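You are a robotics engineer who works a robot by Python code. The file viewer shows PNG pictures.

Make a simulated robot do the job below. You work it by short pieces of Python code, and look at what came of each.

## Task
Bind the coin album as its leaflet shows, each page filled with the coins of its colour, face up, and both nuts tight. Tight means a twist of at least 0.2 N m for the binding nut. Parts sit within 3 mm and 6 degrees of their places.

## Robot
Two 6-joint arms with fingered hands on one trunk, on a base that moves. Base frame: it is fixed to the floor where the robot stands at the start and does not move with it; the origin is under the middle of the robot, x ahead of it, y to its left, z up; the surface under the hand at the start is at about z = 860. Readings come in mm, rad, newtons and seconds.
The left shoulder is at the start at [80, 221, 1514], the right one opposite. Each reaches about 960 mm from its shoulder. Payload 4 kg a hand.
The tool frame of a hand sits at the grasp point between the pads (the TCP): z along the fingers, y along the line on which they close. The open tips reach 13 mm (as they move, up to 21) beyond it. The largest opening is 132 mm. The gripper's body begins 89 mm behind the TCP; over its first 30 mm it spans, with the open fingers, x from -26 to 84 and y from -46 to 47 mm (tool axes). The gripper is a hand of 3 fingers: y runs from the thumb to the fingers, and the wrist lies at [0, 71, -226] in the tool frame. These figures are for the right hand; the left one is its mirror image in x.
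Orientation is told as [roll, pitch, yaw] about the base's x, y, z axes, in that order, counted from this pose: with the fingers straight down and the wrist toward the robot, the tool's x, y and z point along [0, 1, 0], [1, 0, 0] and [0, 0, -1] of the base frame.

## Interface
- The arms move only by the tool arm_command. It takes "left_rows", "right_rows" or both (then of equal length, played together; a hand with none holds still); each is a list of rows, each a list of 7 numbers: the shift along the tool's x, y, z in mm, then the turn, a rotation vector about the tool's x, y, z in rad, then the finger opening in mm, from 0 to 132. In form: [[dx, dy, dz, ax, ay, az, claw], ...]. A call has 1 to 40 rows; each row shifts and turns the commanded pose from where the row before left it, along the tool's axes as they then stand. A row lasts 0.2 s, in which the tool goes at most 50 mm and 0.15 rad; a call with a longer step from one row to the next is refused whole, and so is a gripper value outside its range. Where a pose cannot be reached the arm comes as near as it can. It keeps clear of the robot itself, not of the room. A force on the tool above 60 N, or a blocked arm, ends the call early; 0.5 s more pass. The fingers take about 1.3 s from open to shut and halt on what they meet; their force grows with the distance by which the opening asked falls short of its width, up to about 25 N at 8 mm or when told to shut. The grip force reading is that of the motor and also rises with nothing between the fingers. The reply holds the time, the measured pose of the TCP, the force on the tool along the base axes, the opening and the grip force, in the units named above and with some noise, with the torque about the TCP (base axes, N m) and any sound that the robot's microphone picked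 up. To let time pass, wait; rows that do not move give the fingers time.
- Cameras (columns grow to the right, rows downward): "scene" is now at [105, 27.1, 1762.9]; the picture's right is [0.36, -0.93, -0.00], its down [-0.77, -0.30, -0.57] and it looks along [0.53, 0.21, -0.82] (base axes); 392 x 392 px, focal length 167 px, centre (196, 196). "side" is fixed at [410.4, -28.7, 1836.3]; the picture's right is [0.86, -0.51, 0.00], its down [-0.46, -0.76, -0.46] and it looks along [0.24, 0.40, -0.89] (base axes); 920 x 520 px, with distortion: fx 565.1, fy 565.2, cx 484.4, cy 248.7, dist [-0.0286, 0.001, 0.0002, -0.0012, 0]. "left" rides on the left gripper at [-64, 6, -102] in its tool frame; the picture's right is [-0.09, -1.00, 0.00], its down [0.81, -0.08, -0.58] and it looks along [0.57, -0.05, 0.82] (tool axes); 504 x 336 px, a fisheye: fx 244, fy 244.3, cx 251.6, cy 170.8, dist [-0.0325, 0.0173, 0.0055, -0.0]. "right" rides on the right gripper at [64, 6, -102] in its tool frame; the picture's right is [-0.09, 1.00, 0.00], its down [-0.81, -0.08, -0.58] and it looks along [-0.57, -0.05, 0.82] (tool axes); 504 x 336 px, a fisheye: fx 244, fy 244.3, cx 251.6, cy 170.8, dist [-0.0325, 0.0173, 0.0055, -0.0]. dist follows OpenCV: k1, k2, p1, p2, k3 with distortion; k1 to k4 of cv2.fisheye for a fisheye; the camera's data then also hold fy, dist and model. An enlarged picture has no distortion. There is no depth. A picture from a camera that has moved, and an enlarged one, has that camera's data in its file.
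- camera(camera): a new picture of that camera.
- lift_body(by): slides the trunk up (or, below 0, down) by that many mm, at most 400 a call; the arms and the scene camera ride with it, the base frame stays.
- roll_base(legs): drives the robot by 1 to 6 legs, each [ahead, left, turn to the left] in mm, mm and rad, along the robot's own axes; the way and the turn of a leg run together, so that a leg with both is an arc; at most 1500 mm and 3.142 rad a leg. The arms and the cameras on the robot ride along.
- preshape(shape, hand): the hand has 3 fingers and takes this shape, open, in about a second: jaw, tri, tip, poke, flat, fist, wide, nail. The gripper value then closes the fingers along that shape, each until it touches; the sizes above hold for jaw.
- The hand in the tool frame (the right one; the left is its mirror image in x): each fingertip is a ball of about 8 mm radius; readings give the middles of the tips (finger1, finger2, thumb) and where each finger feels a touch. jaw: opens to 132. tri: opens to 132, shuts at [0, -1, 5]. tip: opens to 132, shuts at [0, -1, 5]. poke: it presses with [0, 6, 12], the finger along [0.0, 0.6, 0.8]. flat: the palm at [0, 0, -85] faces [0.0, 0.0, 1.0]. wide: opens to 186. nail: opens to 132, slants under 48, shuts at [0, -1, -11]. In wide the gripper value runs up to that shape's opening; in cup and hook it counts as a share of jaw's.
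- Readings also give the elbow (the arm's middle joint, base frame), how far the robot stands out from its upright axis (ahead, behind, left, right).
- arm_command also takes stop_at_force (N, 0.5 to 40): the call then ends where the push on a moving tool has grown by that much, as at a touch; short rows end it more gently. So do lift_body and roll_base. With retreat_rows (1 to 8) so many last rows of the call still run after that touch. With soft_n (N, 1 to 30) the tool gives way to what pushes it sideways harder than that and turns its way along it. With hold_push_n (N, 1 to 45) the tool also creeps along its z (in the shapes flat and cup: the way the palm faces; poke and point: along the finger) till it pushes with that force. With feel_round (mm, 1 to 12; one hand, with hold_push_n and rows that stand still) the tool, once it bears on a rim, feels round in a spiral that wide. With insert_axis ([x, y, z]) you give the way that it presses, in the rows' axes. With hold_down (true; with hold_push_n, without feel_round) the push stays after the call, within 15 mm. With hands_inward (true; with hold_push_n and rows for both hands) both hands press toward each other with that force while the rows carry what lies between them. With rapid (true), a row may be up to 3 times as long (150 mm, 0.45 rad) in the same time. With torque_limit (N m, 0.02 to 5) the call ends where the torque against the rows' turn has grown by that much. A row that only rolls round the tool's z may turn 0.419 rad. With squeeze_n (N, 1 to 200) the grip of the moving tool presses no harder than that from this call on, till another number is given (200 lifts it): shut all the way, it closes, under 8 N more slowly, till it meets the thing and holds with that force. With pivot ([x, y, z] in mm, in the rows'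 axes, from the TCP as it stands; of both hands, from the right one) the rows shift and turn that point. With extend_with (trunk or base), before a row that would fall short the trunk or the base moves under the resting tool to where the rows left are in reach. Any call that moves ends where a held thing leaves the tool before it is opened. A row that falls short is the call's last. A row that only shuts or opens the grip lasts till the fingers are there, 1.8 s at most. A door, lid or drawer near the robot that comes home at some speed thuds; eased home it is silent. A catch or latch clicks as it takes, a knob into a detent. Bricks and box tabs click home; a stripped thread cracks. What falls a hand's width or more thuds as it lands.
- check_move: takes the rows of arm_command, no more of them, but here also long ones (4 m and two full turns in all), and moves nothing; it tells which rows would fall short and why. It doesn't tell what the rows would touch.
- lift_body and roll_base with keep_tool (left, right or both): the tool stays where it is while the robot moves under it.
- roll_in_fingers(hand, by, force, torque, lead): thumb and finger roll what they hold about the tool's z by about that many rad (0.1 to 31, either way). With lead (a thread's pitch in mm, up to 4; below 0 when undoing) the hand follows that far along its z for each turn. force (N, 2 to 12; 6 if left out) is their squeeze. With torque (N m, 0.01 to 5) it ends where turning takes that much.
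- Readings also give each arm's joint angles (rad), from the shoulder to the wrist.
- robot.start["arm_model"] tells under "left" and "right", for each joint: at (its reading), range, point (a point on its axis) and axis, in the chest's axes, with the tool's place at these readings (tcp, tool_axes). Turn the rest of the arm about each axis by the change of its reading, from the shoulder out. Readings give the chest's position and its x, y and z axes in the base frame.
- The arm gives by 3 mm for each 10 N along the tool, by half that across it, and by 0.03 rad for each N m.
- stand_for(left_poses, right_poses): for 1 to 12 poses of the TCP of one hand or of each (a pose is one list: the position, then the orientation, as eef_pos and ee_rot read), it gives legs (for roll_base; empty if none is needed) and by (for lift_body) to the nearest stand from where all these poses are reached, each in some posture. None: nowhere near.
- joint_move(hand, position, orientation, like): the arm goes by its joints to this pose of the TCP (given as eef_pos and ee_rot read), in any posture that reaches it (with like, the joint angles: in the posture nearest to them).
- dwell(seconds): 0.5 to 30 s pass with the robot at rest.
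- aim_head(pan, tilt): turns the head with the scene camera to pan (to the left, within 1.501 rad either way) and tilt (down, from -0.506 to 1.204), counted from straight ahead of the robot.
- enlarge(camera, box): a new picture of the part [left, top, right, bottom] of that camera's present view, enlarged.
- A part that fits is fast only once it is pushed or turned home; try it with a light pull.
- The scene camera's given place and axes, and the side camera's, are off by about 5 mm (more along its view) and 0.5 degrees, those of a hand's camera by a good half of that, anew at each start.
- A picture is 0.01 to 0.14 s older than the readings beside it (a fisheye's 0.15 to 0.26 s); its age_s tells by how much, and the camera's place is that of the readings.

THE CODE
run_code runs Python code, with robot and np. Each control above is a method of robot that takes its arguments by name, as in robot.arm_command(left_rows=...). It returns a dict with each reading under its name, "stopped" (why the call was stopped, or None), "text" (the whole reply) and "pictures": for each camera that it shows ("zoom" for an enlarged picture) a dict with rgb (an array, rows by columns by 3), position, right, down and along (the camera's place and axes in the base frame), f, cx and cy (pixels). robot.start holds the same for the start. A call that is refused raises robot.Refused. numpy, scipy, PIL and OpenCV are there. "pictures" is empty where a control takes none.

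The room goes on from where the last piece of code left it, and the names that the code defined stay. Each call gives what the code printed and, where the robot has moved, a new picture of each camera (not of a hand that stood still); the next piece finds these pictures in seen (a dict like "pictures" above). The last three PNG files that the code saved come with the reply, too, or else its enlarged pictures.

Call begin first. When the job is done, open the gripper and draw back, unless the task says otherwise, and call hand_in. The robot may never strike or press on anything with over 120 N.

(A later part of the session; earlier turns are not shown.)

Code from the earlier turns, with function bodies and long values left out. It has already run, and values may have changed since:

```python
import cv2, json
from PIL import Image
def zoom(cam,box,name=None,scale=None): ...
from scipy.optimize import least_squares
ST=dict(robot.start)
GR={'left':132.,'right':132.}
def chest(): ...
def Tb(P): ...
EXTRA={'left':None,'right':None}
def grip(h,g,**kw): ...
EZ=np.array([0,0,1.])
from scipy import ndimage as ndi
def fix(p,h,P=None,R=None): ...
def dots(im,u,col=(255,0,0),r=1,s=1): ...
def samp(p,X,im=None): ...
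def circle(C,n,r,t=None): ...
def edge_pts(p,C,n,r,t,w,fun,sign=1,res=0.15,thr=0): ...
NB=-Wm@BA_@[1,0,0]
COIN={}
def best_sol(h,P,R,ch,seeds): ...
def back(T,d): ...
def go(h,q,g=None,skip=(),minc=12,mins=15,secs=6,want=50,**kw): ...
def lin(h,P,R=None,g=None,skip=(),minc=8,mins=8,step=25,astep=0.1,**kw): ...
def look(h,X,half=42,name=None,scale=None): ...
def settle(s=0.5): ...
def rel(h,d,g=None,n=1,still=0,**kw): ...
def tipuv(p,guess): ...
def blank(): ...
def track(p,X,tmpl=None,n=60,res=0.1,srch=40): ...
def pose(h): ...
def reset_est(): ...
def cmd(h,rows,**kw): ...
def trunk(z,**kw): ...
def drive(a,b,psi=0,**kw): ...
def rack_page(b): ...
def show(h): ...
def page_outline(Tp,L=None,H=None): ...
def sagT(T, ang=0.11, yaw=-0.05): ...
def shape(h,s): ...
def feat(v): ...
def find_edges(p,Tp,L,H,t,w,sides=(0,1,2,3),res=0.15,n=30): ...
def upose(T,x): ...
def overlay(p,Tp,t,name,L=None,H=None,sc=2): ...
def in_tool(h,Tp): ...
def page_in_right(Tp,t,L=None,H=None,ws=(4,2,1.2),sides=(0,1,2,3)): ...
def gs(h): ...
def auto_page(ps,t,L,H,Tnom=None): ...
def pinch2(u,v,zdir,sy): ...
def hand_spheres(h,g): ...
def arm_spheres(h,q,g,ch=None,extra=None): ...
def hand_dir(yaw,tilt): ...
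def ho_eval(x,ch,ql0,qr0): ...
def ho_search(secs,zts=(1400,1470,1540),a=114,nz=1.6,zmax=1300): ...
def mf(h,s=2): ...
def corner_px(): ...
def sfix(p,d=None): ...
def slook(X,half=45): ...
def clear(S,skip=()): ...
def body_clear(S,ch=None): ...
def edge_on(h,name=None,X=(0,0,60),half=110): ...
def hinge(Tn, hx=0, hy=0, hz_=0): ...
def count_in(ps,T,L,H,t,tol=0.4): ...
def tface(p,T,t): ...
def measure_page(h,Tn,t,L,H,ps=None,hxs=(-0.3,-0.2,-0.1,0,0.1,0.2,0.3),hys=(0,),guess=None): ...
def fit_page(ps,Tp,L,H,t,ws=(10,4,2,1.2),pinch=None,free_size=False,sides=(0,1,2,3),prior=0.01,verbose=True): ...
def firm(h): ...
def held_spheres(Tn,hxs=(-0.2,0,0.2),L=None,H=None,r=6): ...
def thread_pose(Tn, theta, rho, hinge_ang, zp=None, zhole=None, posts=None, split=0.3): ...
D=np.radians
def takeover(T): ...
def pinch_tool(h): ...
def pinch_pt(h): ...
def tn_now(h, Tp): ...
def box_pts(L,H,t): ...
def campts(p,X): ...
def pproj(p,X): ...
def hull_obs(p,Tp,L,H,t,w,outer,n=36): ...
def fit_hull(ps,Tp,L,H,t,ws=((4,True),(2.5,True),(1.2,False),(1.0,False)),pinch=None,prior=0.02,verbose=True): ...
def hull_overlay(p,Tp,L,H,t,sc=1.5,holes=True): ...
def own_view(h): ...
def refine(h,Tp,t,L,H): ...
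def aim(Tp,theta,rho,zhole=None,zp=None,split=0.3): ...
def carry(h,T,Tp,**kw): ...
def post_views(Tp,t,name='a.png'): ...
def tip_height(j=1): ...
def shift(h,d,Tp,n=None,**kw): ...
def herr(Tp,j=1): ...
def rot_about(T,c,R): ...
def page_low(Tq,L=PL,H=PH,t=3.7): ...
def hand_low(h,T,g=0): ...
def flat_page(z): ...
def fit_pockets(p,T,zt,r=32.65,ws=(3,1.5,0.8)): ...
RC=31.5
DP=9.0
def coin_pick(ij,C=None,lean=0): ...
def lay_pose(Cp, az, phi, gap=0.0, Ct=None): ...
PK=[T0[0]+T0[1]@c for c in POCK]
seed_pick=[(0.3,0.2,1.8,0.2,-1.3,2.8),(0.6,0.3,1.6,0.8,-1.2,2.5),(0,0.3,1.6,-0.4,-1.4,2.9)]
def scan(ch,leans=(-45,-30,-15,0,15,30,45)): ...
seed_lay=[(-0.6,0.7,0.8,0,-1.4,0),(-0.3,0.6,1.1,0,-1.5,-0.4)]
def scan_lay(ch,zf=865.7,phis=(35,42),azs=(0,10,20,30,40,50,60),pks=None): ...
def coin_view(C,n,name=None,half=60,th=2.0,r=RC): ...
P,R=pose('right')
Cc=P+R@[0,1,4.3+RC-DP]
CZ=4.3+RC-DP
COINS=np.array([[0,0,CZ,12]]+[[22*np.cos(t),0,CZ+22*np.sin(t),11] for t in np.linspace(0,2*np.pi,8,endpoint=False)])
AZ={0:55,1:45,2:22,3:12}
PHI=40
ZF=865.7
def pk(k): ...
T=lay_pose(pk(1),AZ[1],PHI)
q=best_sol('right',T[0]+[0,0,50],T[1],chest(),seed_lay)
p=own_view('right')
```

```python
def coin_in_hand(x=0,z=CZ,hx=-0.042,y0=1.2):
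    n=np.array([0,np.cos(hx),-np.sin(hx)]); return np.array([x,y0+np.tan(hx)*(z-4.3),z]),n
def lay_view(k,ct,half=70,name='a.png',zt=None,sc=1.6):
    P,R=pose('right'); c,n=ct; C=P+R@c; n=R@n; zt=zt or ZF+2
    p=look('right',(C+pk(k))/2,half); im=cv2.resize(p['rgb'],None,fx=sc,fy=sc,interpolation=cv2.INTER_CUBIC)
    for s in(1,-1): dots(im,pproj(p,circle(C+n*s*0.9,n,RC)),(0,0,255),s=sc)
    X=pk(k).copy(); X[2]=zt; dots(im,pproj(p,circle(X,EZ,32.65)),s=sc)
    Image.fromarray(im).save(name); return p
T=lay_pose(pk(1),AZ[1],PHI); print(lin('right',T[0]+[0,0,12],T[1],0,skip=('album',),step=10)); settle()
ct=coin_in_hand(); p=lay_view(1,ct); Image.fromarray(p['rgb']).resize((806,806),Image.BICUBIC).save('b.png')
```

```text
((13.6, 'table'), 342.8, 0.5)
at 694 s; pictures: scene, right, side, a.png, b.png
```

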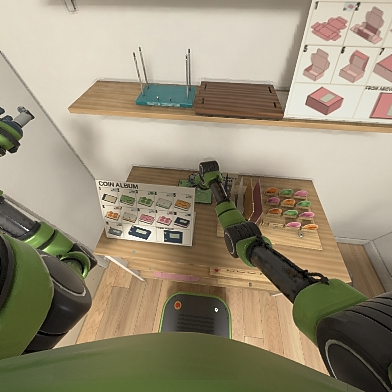

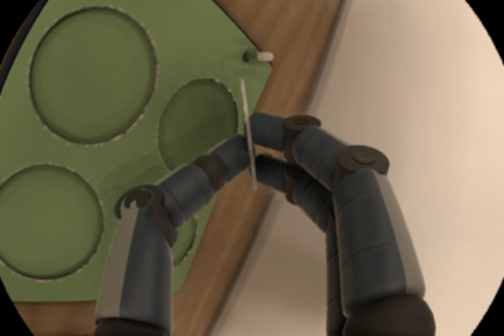

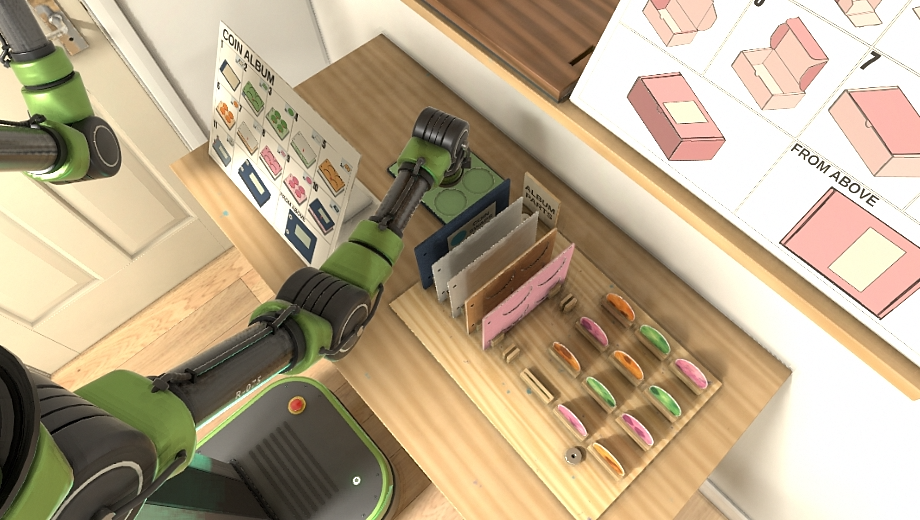

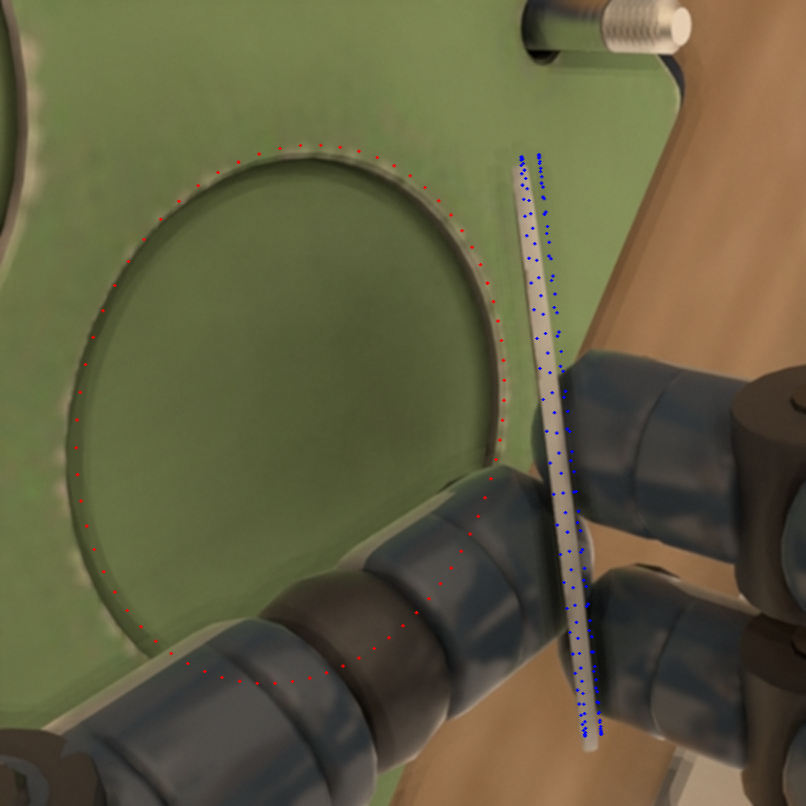

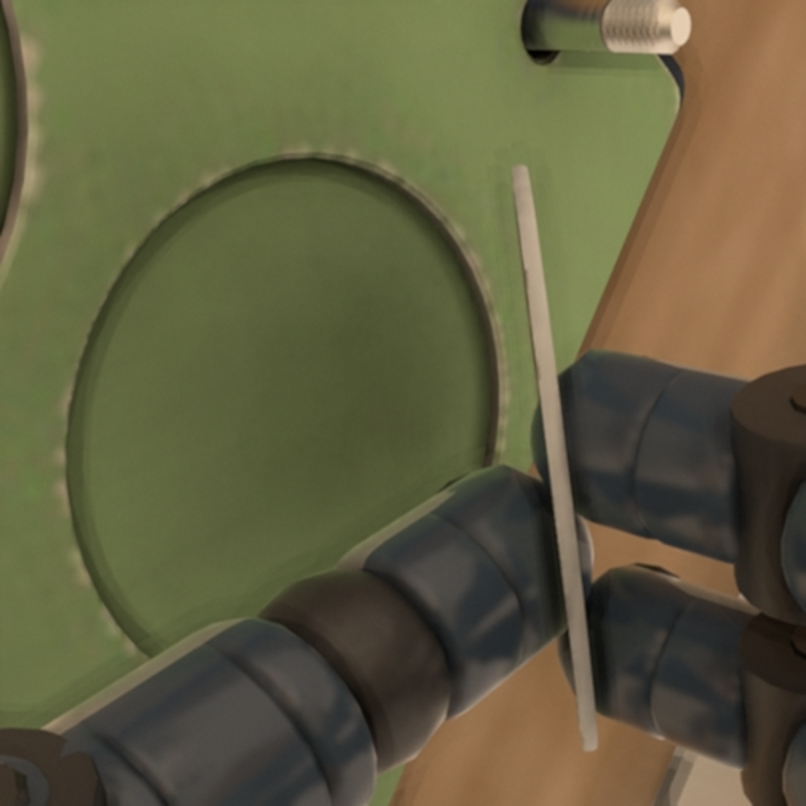

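```python
def fit_rim(p,C,r=32.65,ws=(4,2,1),free_r=False,fun=None,sign=1,verbose=True,n=EZ):
    fun=fun or (lambda v: np.log(v.mean(-1)+8)); t=np.linspace(0,2*np.pi,180,endpoint=False); C=C.copy()
    for w in ws:
        X,st=edge_pts(p,C,n,r,t,w+0.6,fun,sign,thr=0.004); fs=max(0.2,w/5)
        def raw(x): return np.linalg.norm((X-C)[:,:2]-x[:2],axis=1)-r-x[2]*free_r
        best=None
        for x0 in ([(0,0)] if w<3 else [(i,j) for i in(-2,0,2) for j in(-2,0,2)]):
            s=least_squares(lambda x:np.r_[raw(x),x[2]*0.01],[*x0,0],loss='cauchy',f_scale=fs)
            if best is None or s.cost<best.cost: best=s
        e=raw(best.x); C[:2]+=best.x[:2]; r+=best.x[2]*free_r
    if verbose: print('rim',Tb(C).round(1),'r',round(r,2),'inl',(np.abs(e)<0.3).sum(),'/',len(e))
    return C,int((np.abs(e)<0.3).sum())
def fit_coin(ct0=None,p=None,verbose=True):
    P,R=pose('right'); c,n=ct0 or coin_in_hand()
    if p is None: p=look('right',P+R@c,50)
    o=np.array(p['position']); C=P+R@c; N=R@n; v=C-o; d=np.linalg.norm(v); v/=d; e=np.cross(N,v); e/=np.linalg.norm(e); m=np.cross(v,e)
    hl=d*np.tan(np.arcsin(RC/d)); ss=np.arange(-hl-8,hl+8,0.1); tt=np.arange(-7,7,0.1)
    I=feat(np.nan_to_num(samp(p,C+ss[:,None,None]*e+tt[None,:,None]*m)))
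    G=np.linalg.norm(ndi.gaussian_filter1d(ndi.gaussian_filter1d(I,8,axis=0),1.5,axis=1,order=1),axis=2); G=np.minimum(G,0.05)
    k=np.where(np.abs(ss)<hl-4)[0][::5]; best=(-1,)
    for sl in np.arange(-0.08,0.08,0.004):
        idx=np.arange(len(tt))[None,:]+np.round(ss[k]*sl/0.1).astype(int)[:,None]; pr=G[k[:,None],np.clip(idx,0,len(tt)-1)].mean(0)
        for wd in range(16,24):
            sc=pr[:-wd]+pr[wd:]; j=sc.argmax()
            if sc[j]>best[0]: best=(sc[j],sl,tt[j]+wd*0.05,wd*0.1)
    _,sl,t0,wd=best; L=np.stack([I[np.arange(len(ss)),np.clip(np.round((t0+dd+ss*sl-tt[0])/0.1).astype(int),0,len(tt)-1)] for dd in(-.3,0,.3)]).mean(0)
    g=np.linalg.norm(ndi.gaussian_filter1d(L,2,axis=0,order=1),axis=1); g=np.minimum(g,0.08)
    sc=[(g[i]+g[i+w],i,w) for w in range(int(20*hl-22),int(20*hl+22)) for i in range(len(ss)-w)]; _,i,w=max(sc)
    E=[C+ss[j]*e+(t0+sl*ss[j])*m-o for j in(i,i+w)]; E=[x/np.linalg.norm(x) for x in E]
    be=np.arccos(E[0]@E[1])/2; b=E[0]+E[1]; b/=np.linalg.norm(b); Cn=o+b*RC/np.sin(be); Nn=np.cross(E[0],E[1]); Nn/=np.linalg.norm(Nn); Nn*=np.sign(Nn@N)
    c=R.T@(Cn-P); n=R.T@Nn
    if verbose: print('coin in hand',c.round(2),n.round(3),'width',round(wd,1),'pinch off plane',round((np.array([0,1.2,4.3])-c)@n,2))
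    return c,n
ct=fit_coin()
X=pk(1); X[2]=ZF+2; p=look('right',X,60); C,_=fit_rim(p,X); fit_rim(p,X,free_r=True); print(Tb(X))
p=fix(zoom('right',[0,0,300,300]),'right')
for k in range(4):
    X=pk(k); X[2]=ZF+2; print(k,Tb(X).round(1)); fit_rim(p,X); fit_rim(p,X,free_r=True)
```

```text
coin in hand [ 5.68 -0.43 25.02] [0.008 0.998 0.063] width 2.1 pinch off plane 0.28
rim [848.1 445.2 867.7] r 32.65 inl 110 / 142
rim [848.2 445.  867.7] r 32.81 inl 121 / 142
[848.439 446.912 867.7  ]
0 [772.2 447.4 867.7]
rim [771.9 445.8 867.7] r 32.65 inl 152 / 180
rim [771.9 445.8 867.7] r 32.7 inl 157 / 180
1 [848.4 446.9 867.7]
rim [848.5 445.2 867.7] r 32.65 inl 83 / 129
rim [848.4 445.2 867.7] r 32.57 inl 79 / 132
2 [771.7 368.9 867.7]
rim [771.2 367.6 867.7] r 32.65 inl 145 / 180
rim [771.2 367.6 867.7] r 32.72 inl 157 / 180
3 [847.9 368.4 867.7]
rim [848.  365.1 867.7] r 32.65 inl 20 / 76
rim [851.  366.2 867.7] r 29.88 inl 32 / 100
at 694 s; pictures: 993_zoom.png, 994_zoom.png, 995_zoom.png
```

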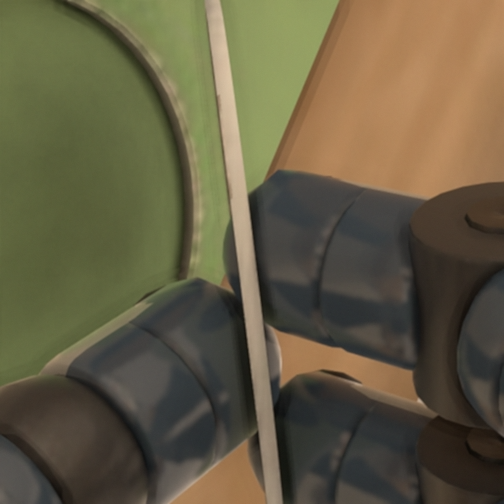

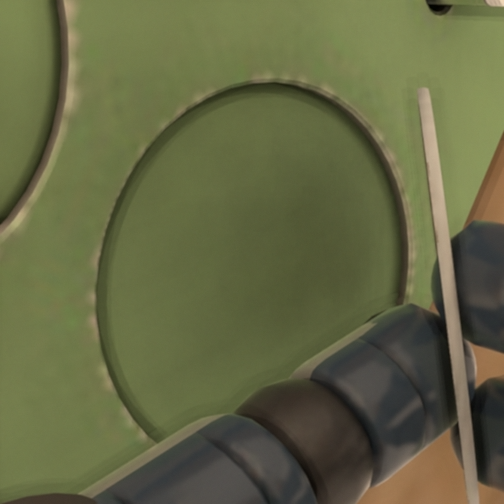

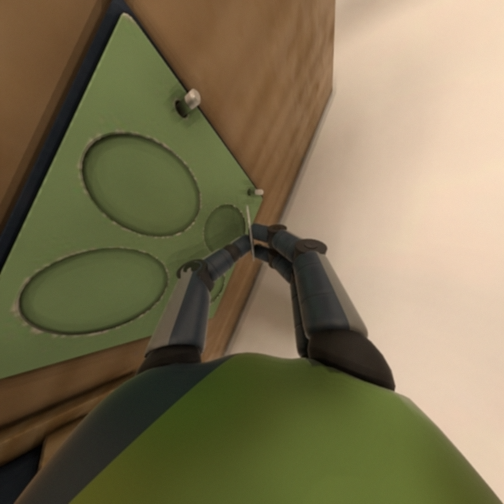

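```python
P,R=pose('right'); p=look('right',P+R@[0,0,CZ],68); ct=fit_coin(p=p)
PK[1]=C.copy()
p=lay_view(1,ct)
```

```text
coin in hand [-0.31 -0.36 24.67] [0.008 0.998 0.063] width 2.1 pinch off plane 0.28
at 694 s; pictures: a.png
```

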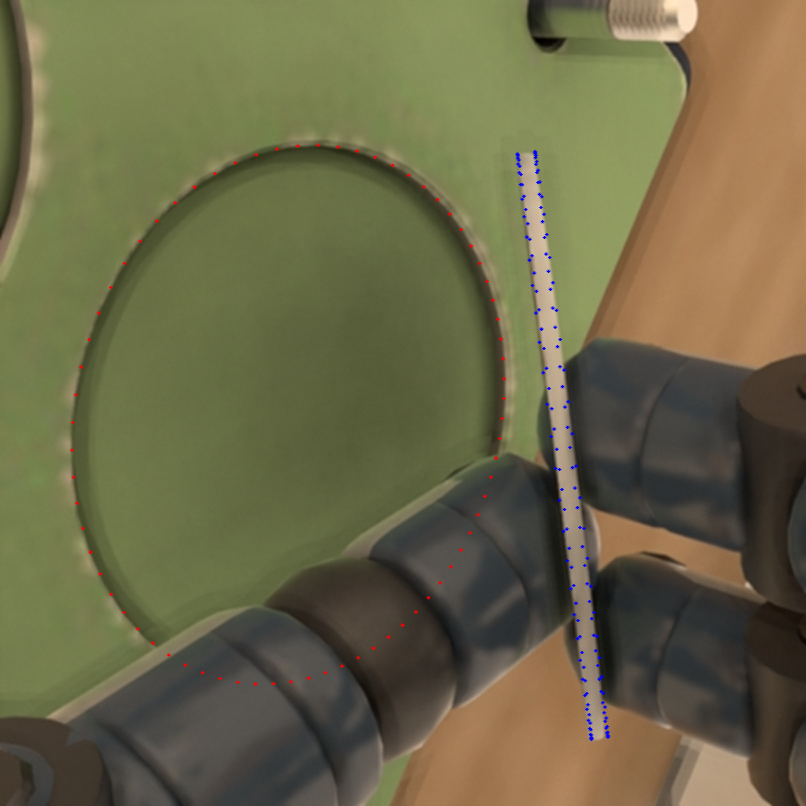

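```python
def coin_low(ct,T=None):
    P,R=T or pose('right'); C=P+R@ct[0]; N=R@ct[1]; d=-(EZ-N*N[2]); d/=np.linalg.norm(d); dh=d*[1,1,0]; dh/=np.linalg.norm(dh)
    return C+RC*d-N*1.0,dh,np.degrees(np.arccos(N[2]))
def coin_to(k,ct,gap,dz,**kw):
    L,dh,al=coin_low(ct); tgt=pk(k)+dh*(32.65-gap)+[0,0,dz]; d=tgt-L
    rel('right',d,n=max(1,int(np.linalg.norm(d)/3)),**kw); settle()
def coin_rep(k,verbose=False):
    P,R=pose('right'); p=look('right',P+R@[0,0,CZ],68); ct=fit_coin(p=p,verbose=verbose); L,dh,al=coin_low(ct); e=L-pk(k)
    print('gap %.1f side %.1f dz %.1f tilt %.1f'%(32.65-e@dh,np.cross(dh,e)[2],e[2],al),'ct',ct[0].round(1),ct[1].round(3),'F',ST['right_contact_force']); return ct
coin_to(1,ct,5,3); ct=coin_rep(1)
for i in range(3):
    rel('right',[0,0,-1.2],stop_at_force=3); settle(); c2=coin_rep(1)
p=lay_view(1,c2)
```

```text
gap 4.7 side 0.2 dz 3.1 tilt 43.4 ct [-0.3 -0.4 24.7] [0.007 0.998 0.063] F [0.2, -1.0, -0.2]
gap 4.4 side -0.4 dz 1.9 tilt 43.4 ct [-0.2 -0.4 24.5] [0.008 0.998 0.063] F [-0.4, -0.2, 0.2]
gap 4.3 side -0.6 dz 0.7 tilt 43.1 ct [-0.4 -0.4 24.4] [-0.003  0.998  0.058] F [-0.6, -0.6, -0.1]
gap 4.3 side -0.2 dz 0.0 tilt 42.6 ct [-0.4 -0.5 24.4] [-0.018  0.999  0.052] F [0.3, -1.1, 1.3]
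at 699 s; pictures: scene, right, side, a.png
```

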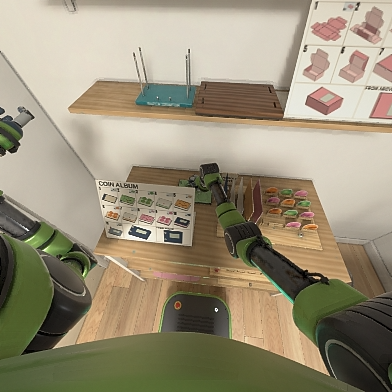

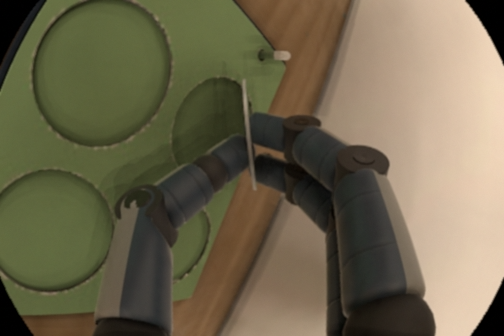

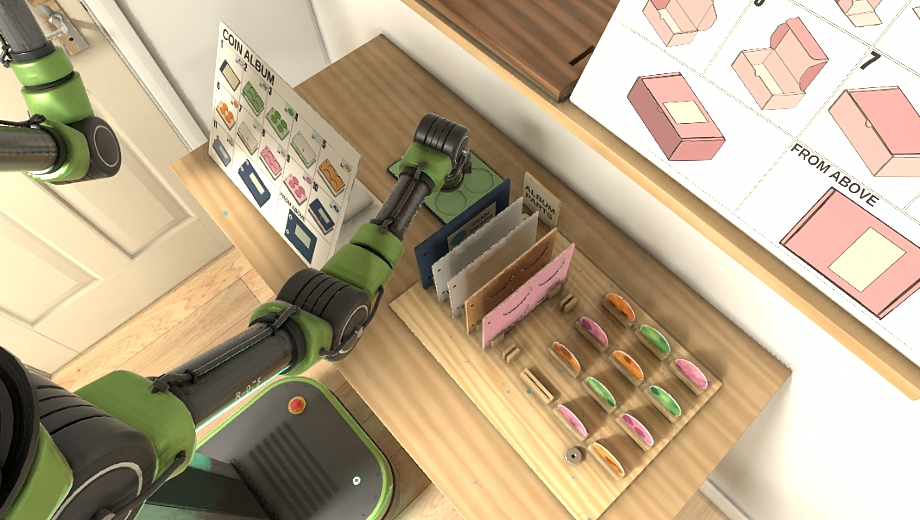

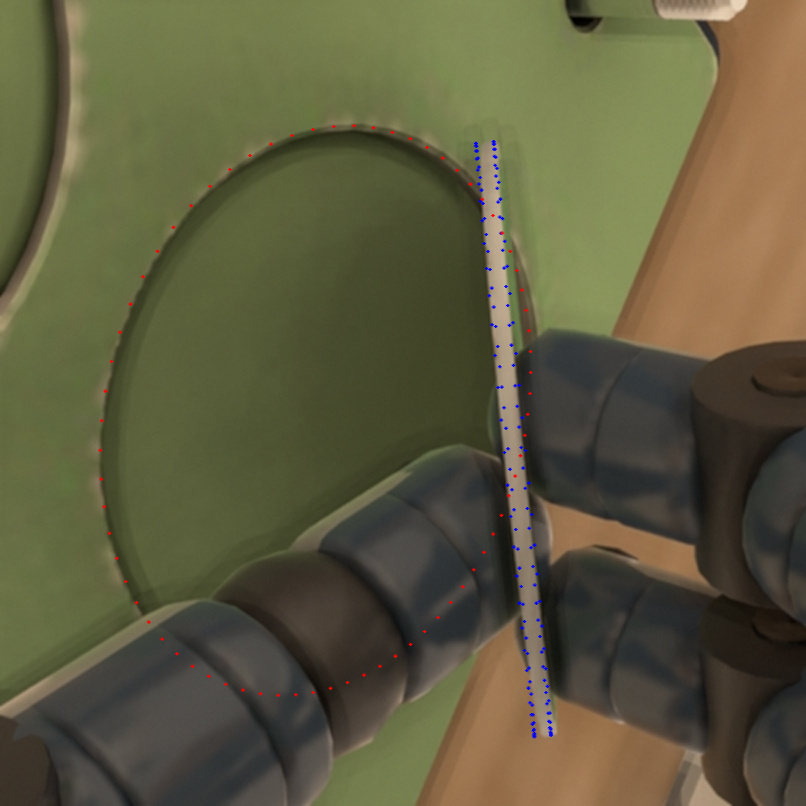

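```python
L,dh,al=coin_low(ct)
rel('right',dh*1.5,stop_at_force=2); settle(); coin_rep(1); lay_view(1,c2,name='a.png')
rows=[[0,0,0,0,0,0,4],[0,0,0,0,0,0,4],[0,1.5,0,0,0,0,7],[0,1.5,0,0,0,0,10],[0,1.5,0,0,0,0,13],[0,1.5,0,0,0,0,16],[0,1.5,0,0,0,0,19],[0,0.5,0,0,0,0,20]]
cmd('right',rows); settle(); gs('right'); lay_view(1,c2,name='b.png')
```

```text
gap 3.1 side 0.4 dz -0.0 tilt 42.5 ct [-0.3 -0.6 24.2] [-0.022  0.999  0.05 ] F [-1.9, -1.0, 2.4]
w 19.8 g 0.1 tips [[11.4, 18.4, 4.5], [-12.1, 17.4, 4.9], [0.8, -19.5, 4.3]] touch None F [-0.2, 0.8, -0.6]
at 703 s; pictures: scene, right, side, a.png, b.png
```

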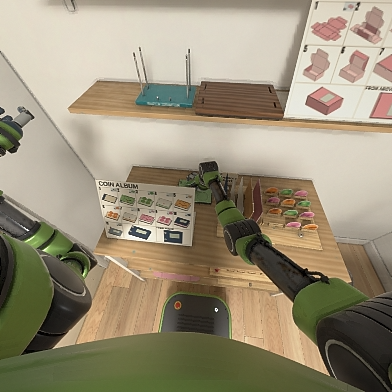

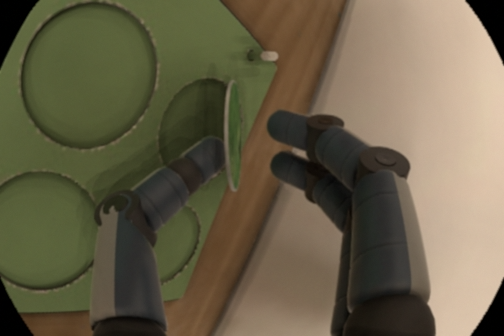

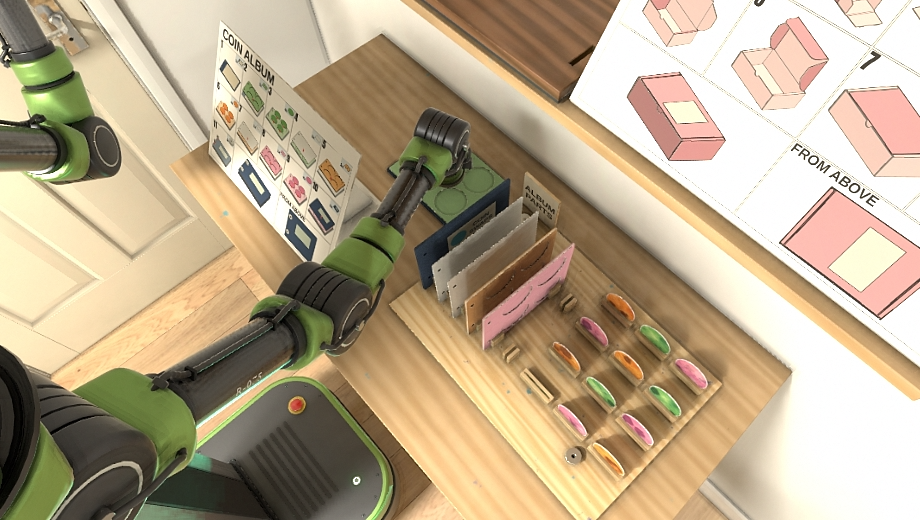

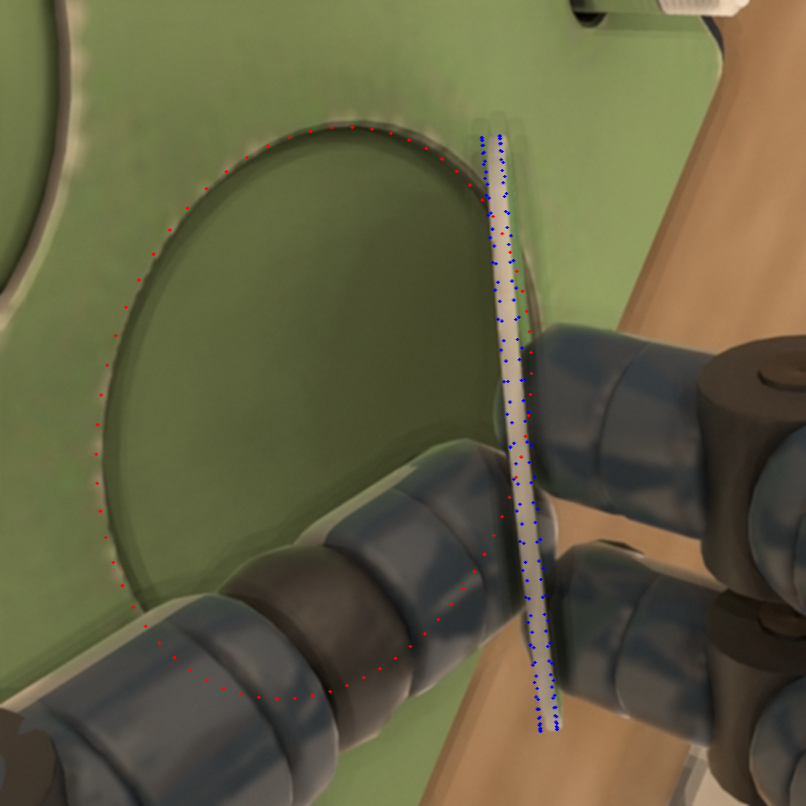

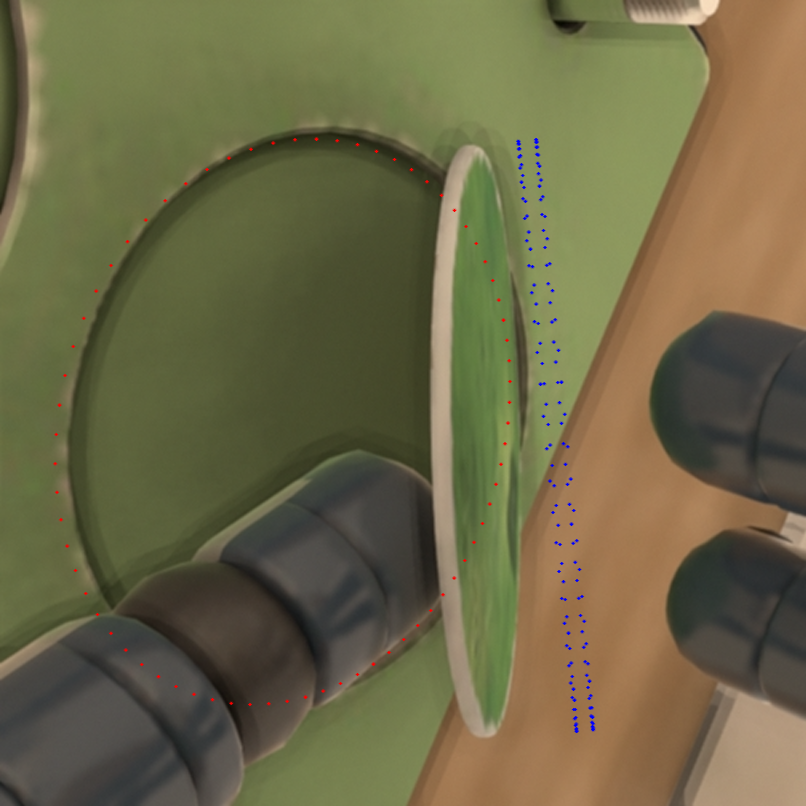

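```python
def re_rim(k,half=60,verbose=True):
    X=pk(k); X[2]=ZF+2; p=look('right',X,half); C,n=fit_rim(p,X,verbose=verbose)
    if n>50: PK[k]=C
    return n
re_rim(1)
THB=np.array([0,-19.3,4.2])
def thumb_now(): P,R=pose('right'); return P+R@THB
def polar(k,dh):
    F=pk(k)+dh*31.4; e=thumb_now()-F; return np.hypot(e@dh,e[2]),np.degrees(np.arctan2(e[2],-e@dh)),np.cross(dh,e)[2]
def thumb_path(k,dh,pts,**kw):
    F=pk(k)+dh*31.4; P,R=pose('right'); B=thumb_now(); rows=[]
    for r,a in pts:
        Bn=F-dh*r*np.cos(D(a))+EZ*r*np.sin(D(a)); rows.append([*map(float,R.T@(Bn-B)),0,0,0,GR['right']]); B=Bn
    return cmd('right',rows,**kw)
r0,a0,s0=polar(1,dh); print(r0,a0,s0)
thumb_path(1,dh,[(r,a0+1) for r in np.linspace(r0,67.5,7)[1:]]); settle(); print(polar(1,dh)); lay_view(1,c2,name='b.png')
print(hand_low('right',pose('right'),20))
```

```text
rim [849.  446.6 867.7] r 32.65 inl 82 / 156
55.01018702592204 28.673755509322437 0.28572712562836244
(np.float64(67.33098064049278), np.float64(29.271928065695178), np.float64(-0.18062313855390144))
(np.float64(890.0), array([830., 427., 899.]))
at 705 s; pictures: scene, right, side, b.png
```

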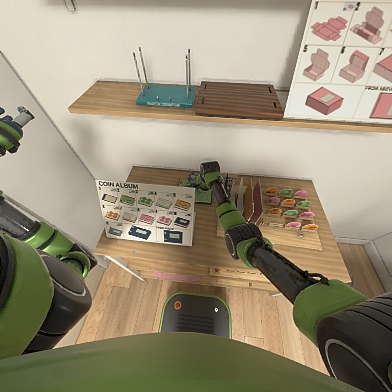

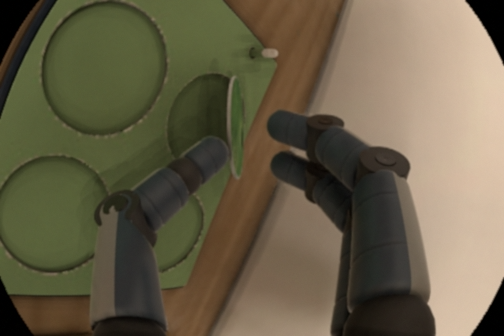

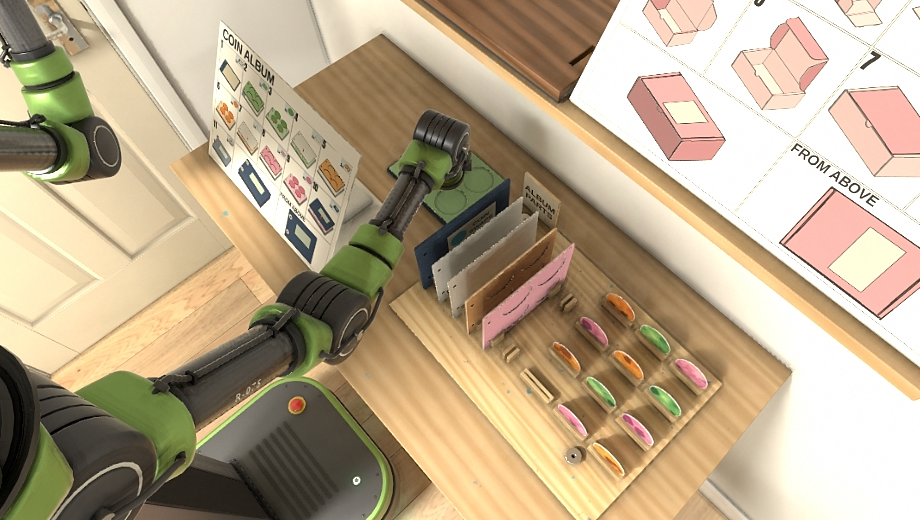

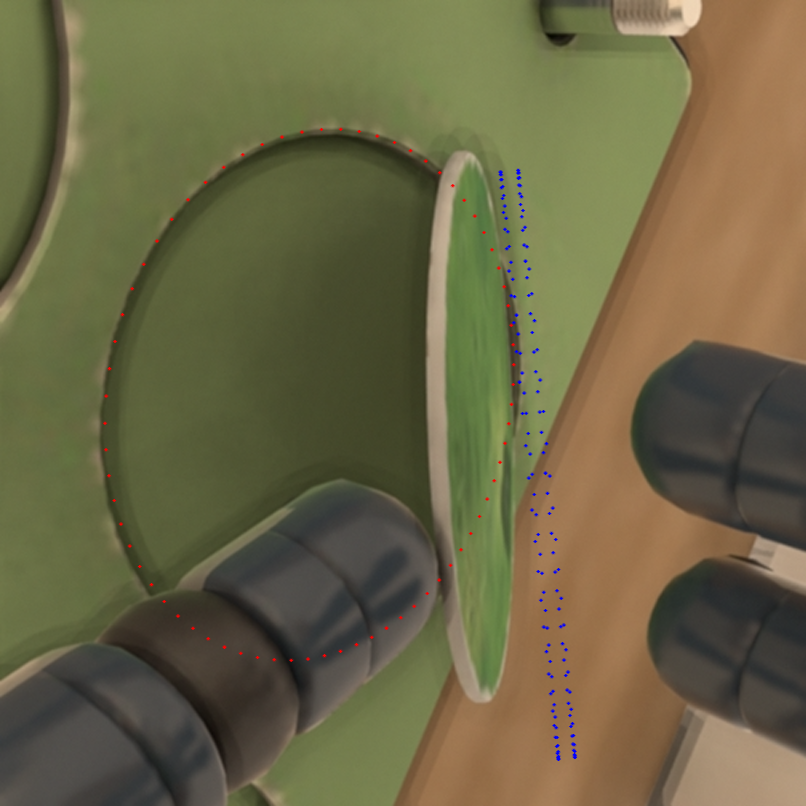

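```python
thumb_path(1,dh,[(67.5,a) for a in np.linspace(29,10.5,10)[1:]],stop_at_force=3); settle(); print(polar(1,dh),hand_low('right',pose('right'),20)); lay_view(1,c2,name='a.png')
rel('right',-dh*8,n=8); r=settle(); lay_view(1,c2,name='b.png'); print(polar(1,dh))
```

```text
(np.float64(67.60233312911535), np.float64(10.415745472560037), np.float64(0.22695083726541299)) (np.float64(869.3), array([824., 422., 878.]))
(np.float64(75.29355194128678), np.float64(9.00993722995783), np.float64(0.4960280872908811))
at 710 s; pictures: scene, right, side, a.png, b.png
```

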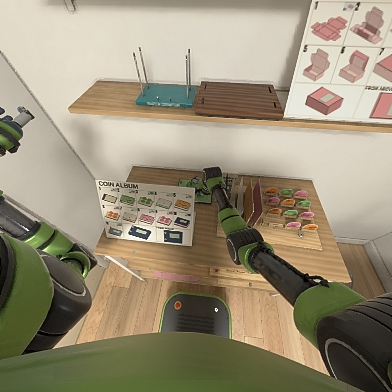

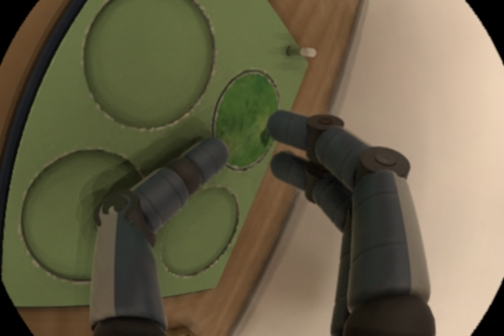

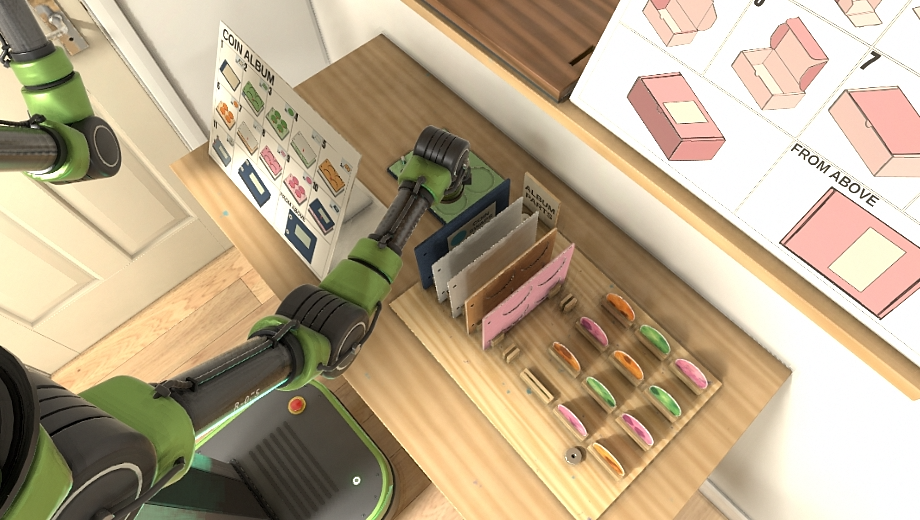

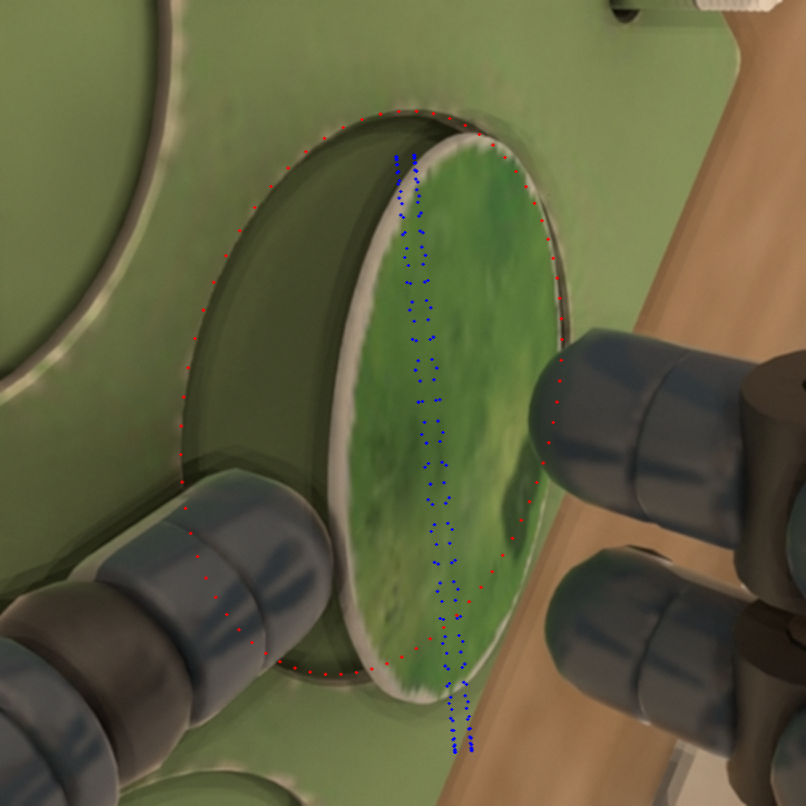

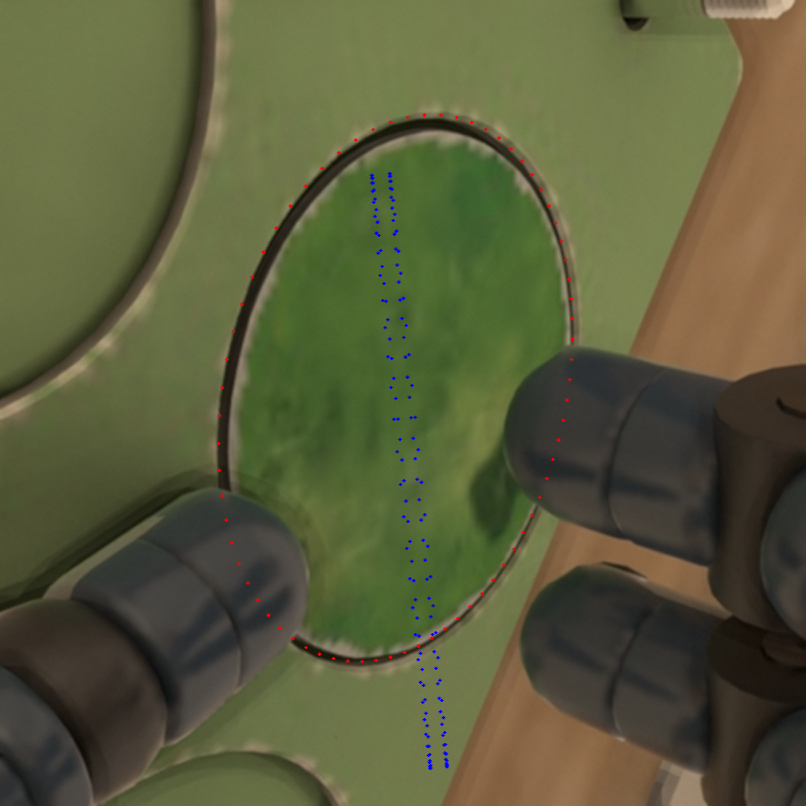

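```python
LEAN={0:5,1:5,2:5}
def to_coin(ij):
    EXTRA['right']=None
    T=coin_pick(ij,lean=LEAN[ij[1]] if ij!=(3,0) else 0); q=best_sol('right',T[0]+[0,0,90],T[1],chest(),seed_pick)
    print(go('right',q,20,secs=10,want=60)); print(lin('right',*back(T,28),20,skip=('coins',))); settle()
    P,R=pose('right'); p=look('right',COIN[ij],66)
    # edge-on fit of the standing coin
    c=R.T@(COIN[ij]-NB*1.0-P); ct=fit_coin((c,R.T@NB),p=p); C=P+R@ct[0]; print('coin seen - model',Tb(C-(COIN[ij]-NB*1.0)).round(1))
    im=p['rgb'].copy(); dots(im,pproj(p,circle(COIN[ij],NB,RC))); dots(im,pproj(p,circle(C,R@ct[1],RC)),(0,0,255)); Image.fromarray(im).save('a.png')
    return C
def take_coin(ij,C=None):
    T=coin_pick(ij,C=C,lean=LEAN[ij[1]] if ij!=(3,0) else 0)
    lin('right',*back(T,18),20,skip=('coins',)); lin('right',*T,20,skip=('coins',),step=6,stop_at_force=3); grip('right',0); settle(); gs('right')
    assert firm('right')
    r=rel('right',[0,0,24],n=6,stop_at_force=6); assert not r['stopped']
    rel('right',[0,0,76],n=4); settle(); assert firm('right'); EXTRA['right']=COINS
def to_pocket(k):
    T=lay_pose(pk(k),AZ[k],PHI); q=best_sol('right',T[0]+[0,0,50],T[1],chest(),seed_lay)
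    print(go('right',q,0,secs=12,want=60)); print(lin('right',T[0]+[0,0,12],T[1],0,skip=('album','table'),step=10)); settle(); assert firm('right')
    re_rim(k); P,R=pose('right'); ct=fit_coin(p=look('right',P+R@[0,0,CZ],68)); lay_view(k,ct,name='b.png'); return ct
def lay_coin(k,ct):
    assert np.linalg.norm(ct[0]-[0,-0.4,25.5])<4 and ct[1][1]>0.99
    coin_to(k,ct,4.4,4); re_rim(k); coin_to(k,ct,4.2,1.0,stop_at_force=2); coin_rep(k); L,dh,al=coin_low(ct)
    rows=[[0,0,0,0,0,0,4],[0,0,0,0,0,0,4],[0,1.5,0,0,0,0,7],[0,1.5,0,0,0,0,10],[0,1.5,0,0,0,0,13],[0,1.5,0,0,0,0,16],[0,1.5,0,0,0,0,19],[0,0.5,0,0,0,0,20]]
    cmd('right',rows); settle(); EXTRA['right']=None; r0,a0,s0=polar(k,dh); print('thumb',r0,a0,s0); ims=[look('right',pk(k)+[0,0,12],75)['rgb']]
    thumb_path(k,dh,[(r,a0+1) for r in np.linspace(r0,67.5,7)[1:]]); settle(); ims.append(look('right',pk(k)+[0,0,12],75)['rgb'])
    thumb_path(k,dh,[(67.5,a) for a in np.linspace(a0+1,11,10)[1:]],stop_at_force=3); settle(); ims.append(look('right',pk(k)+[0,0,5],75)['rgb'])
    rel('right',-dh*9,n=9); settle(); rel('right',[0,0,45],n=3); settle()
    Image.fromarray(np.hstack(ims)).save('a.png'); Image.fromarray(look('right',pk(k),50)['rgb']).save('b.png')
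rel('right',[0,0,45],n=3); settle(); Image.fromarray(look('right',pk(1),50)['rgb']).save('b.png')
C=to_coin((1,1))
p=zoom('side',[200,60,370,200]); Image.fromarray(p['rgb']).save('c.png')
```

```text
path clearances [47, 44, 47, 51, 71]
((43.6, 'rack'), 347.5, 0.23)
((72.5, 'board'), 392.6, 0.23)
coin in hand [ 0.26  1.3  54.73] [-0.022  0.999  0.028] width 1.6 pinch off plane -1.52
coin seen - model [-0.3  0.4 -0.3]
at 723 s; pictures: scene, right, side, b.png, a.png, c.png
```

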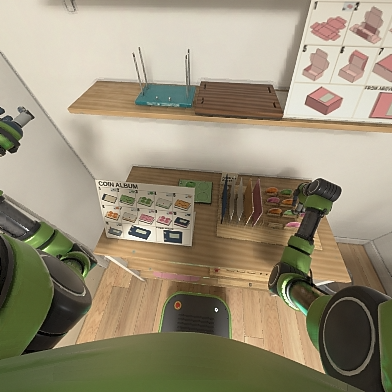

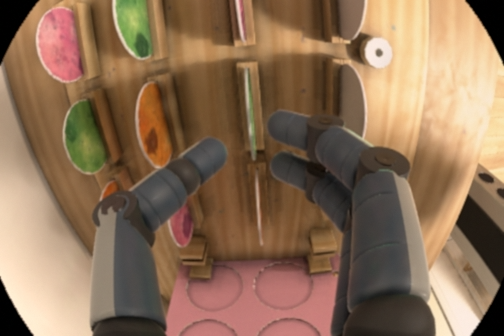

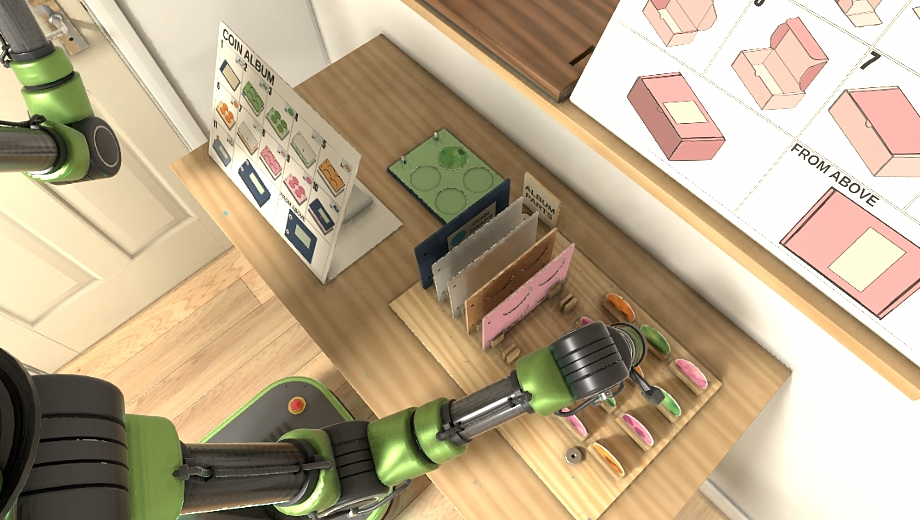

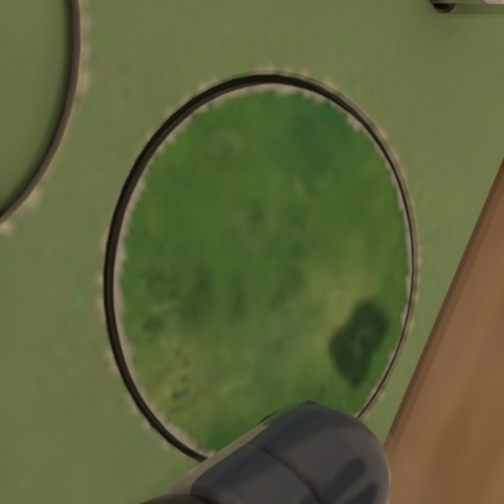

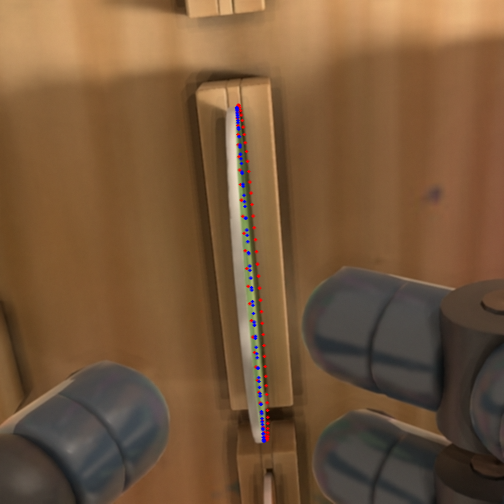

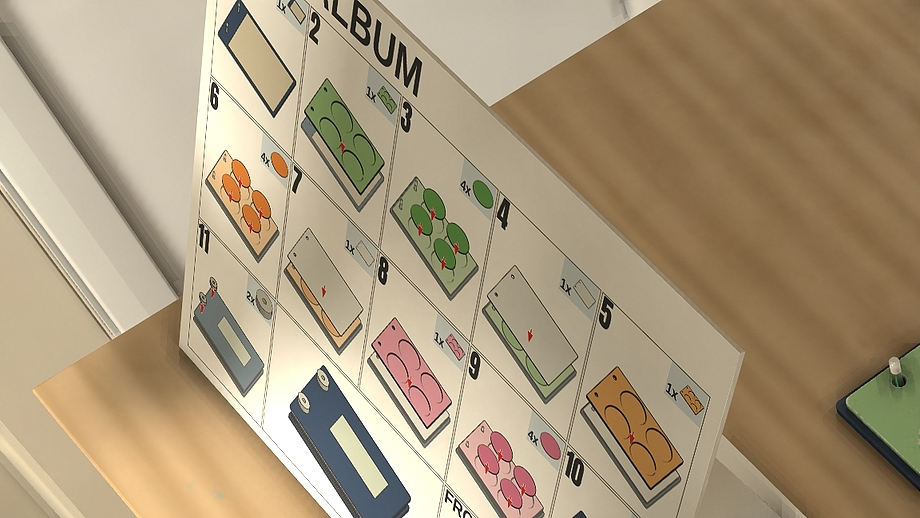

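```python
take_coin((1,1),COIN[1,1]-NB*0.7); ct=to_pocket(3)
```

```text
w 0.5 g 24.5 tips [[12.0, 4.9, 4.0], [-12.2, 4.9, 5.3], [0.5, -7.9, 1.9]] touch [[12.4, -0.5, 4.1], [-12.1, 0.1, 4.8], [-0.2, -1.9, 1.9]] F [-1.3, -0.6, -0.6]
path clearances [40, 52, 52, 38]
((35.6, 'leaflet'), 346.9, 0.22)
((34.7, 'rack'), 347.6, 0.42)
rim [848.2 368.  867.7] r 32.65 inl 100 / 137
coin in hand [-0.34 -3.75 26.73] [0.001 0.996 0.085] width 2.0 pinch off plane 3.02
at 741 s; pictures: scene, right, side, b.png
```

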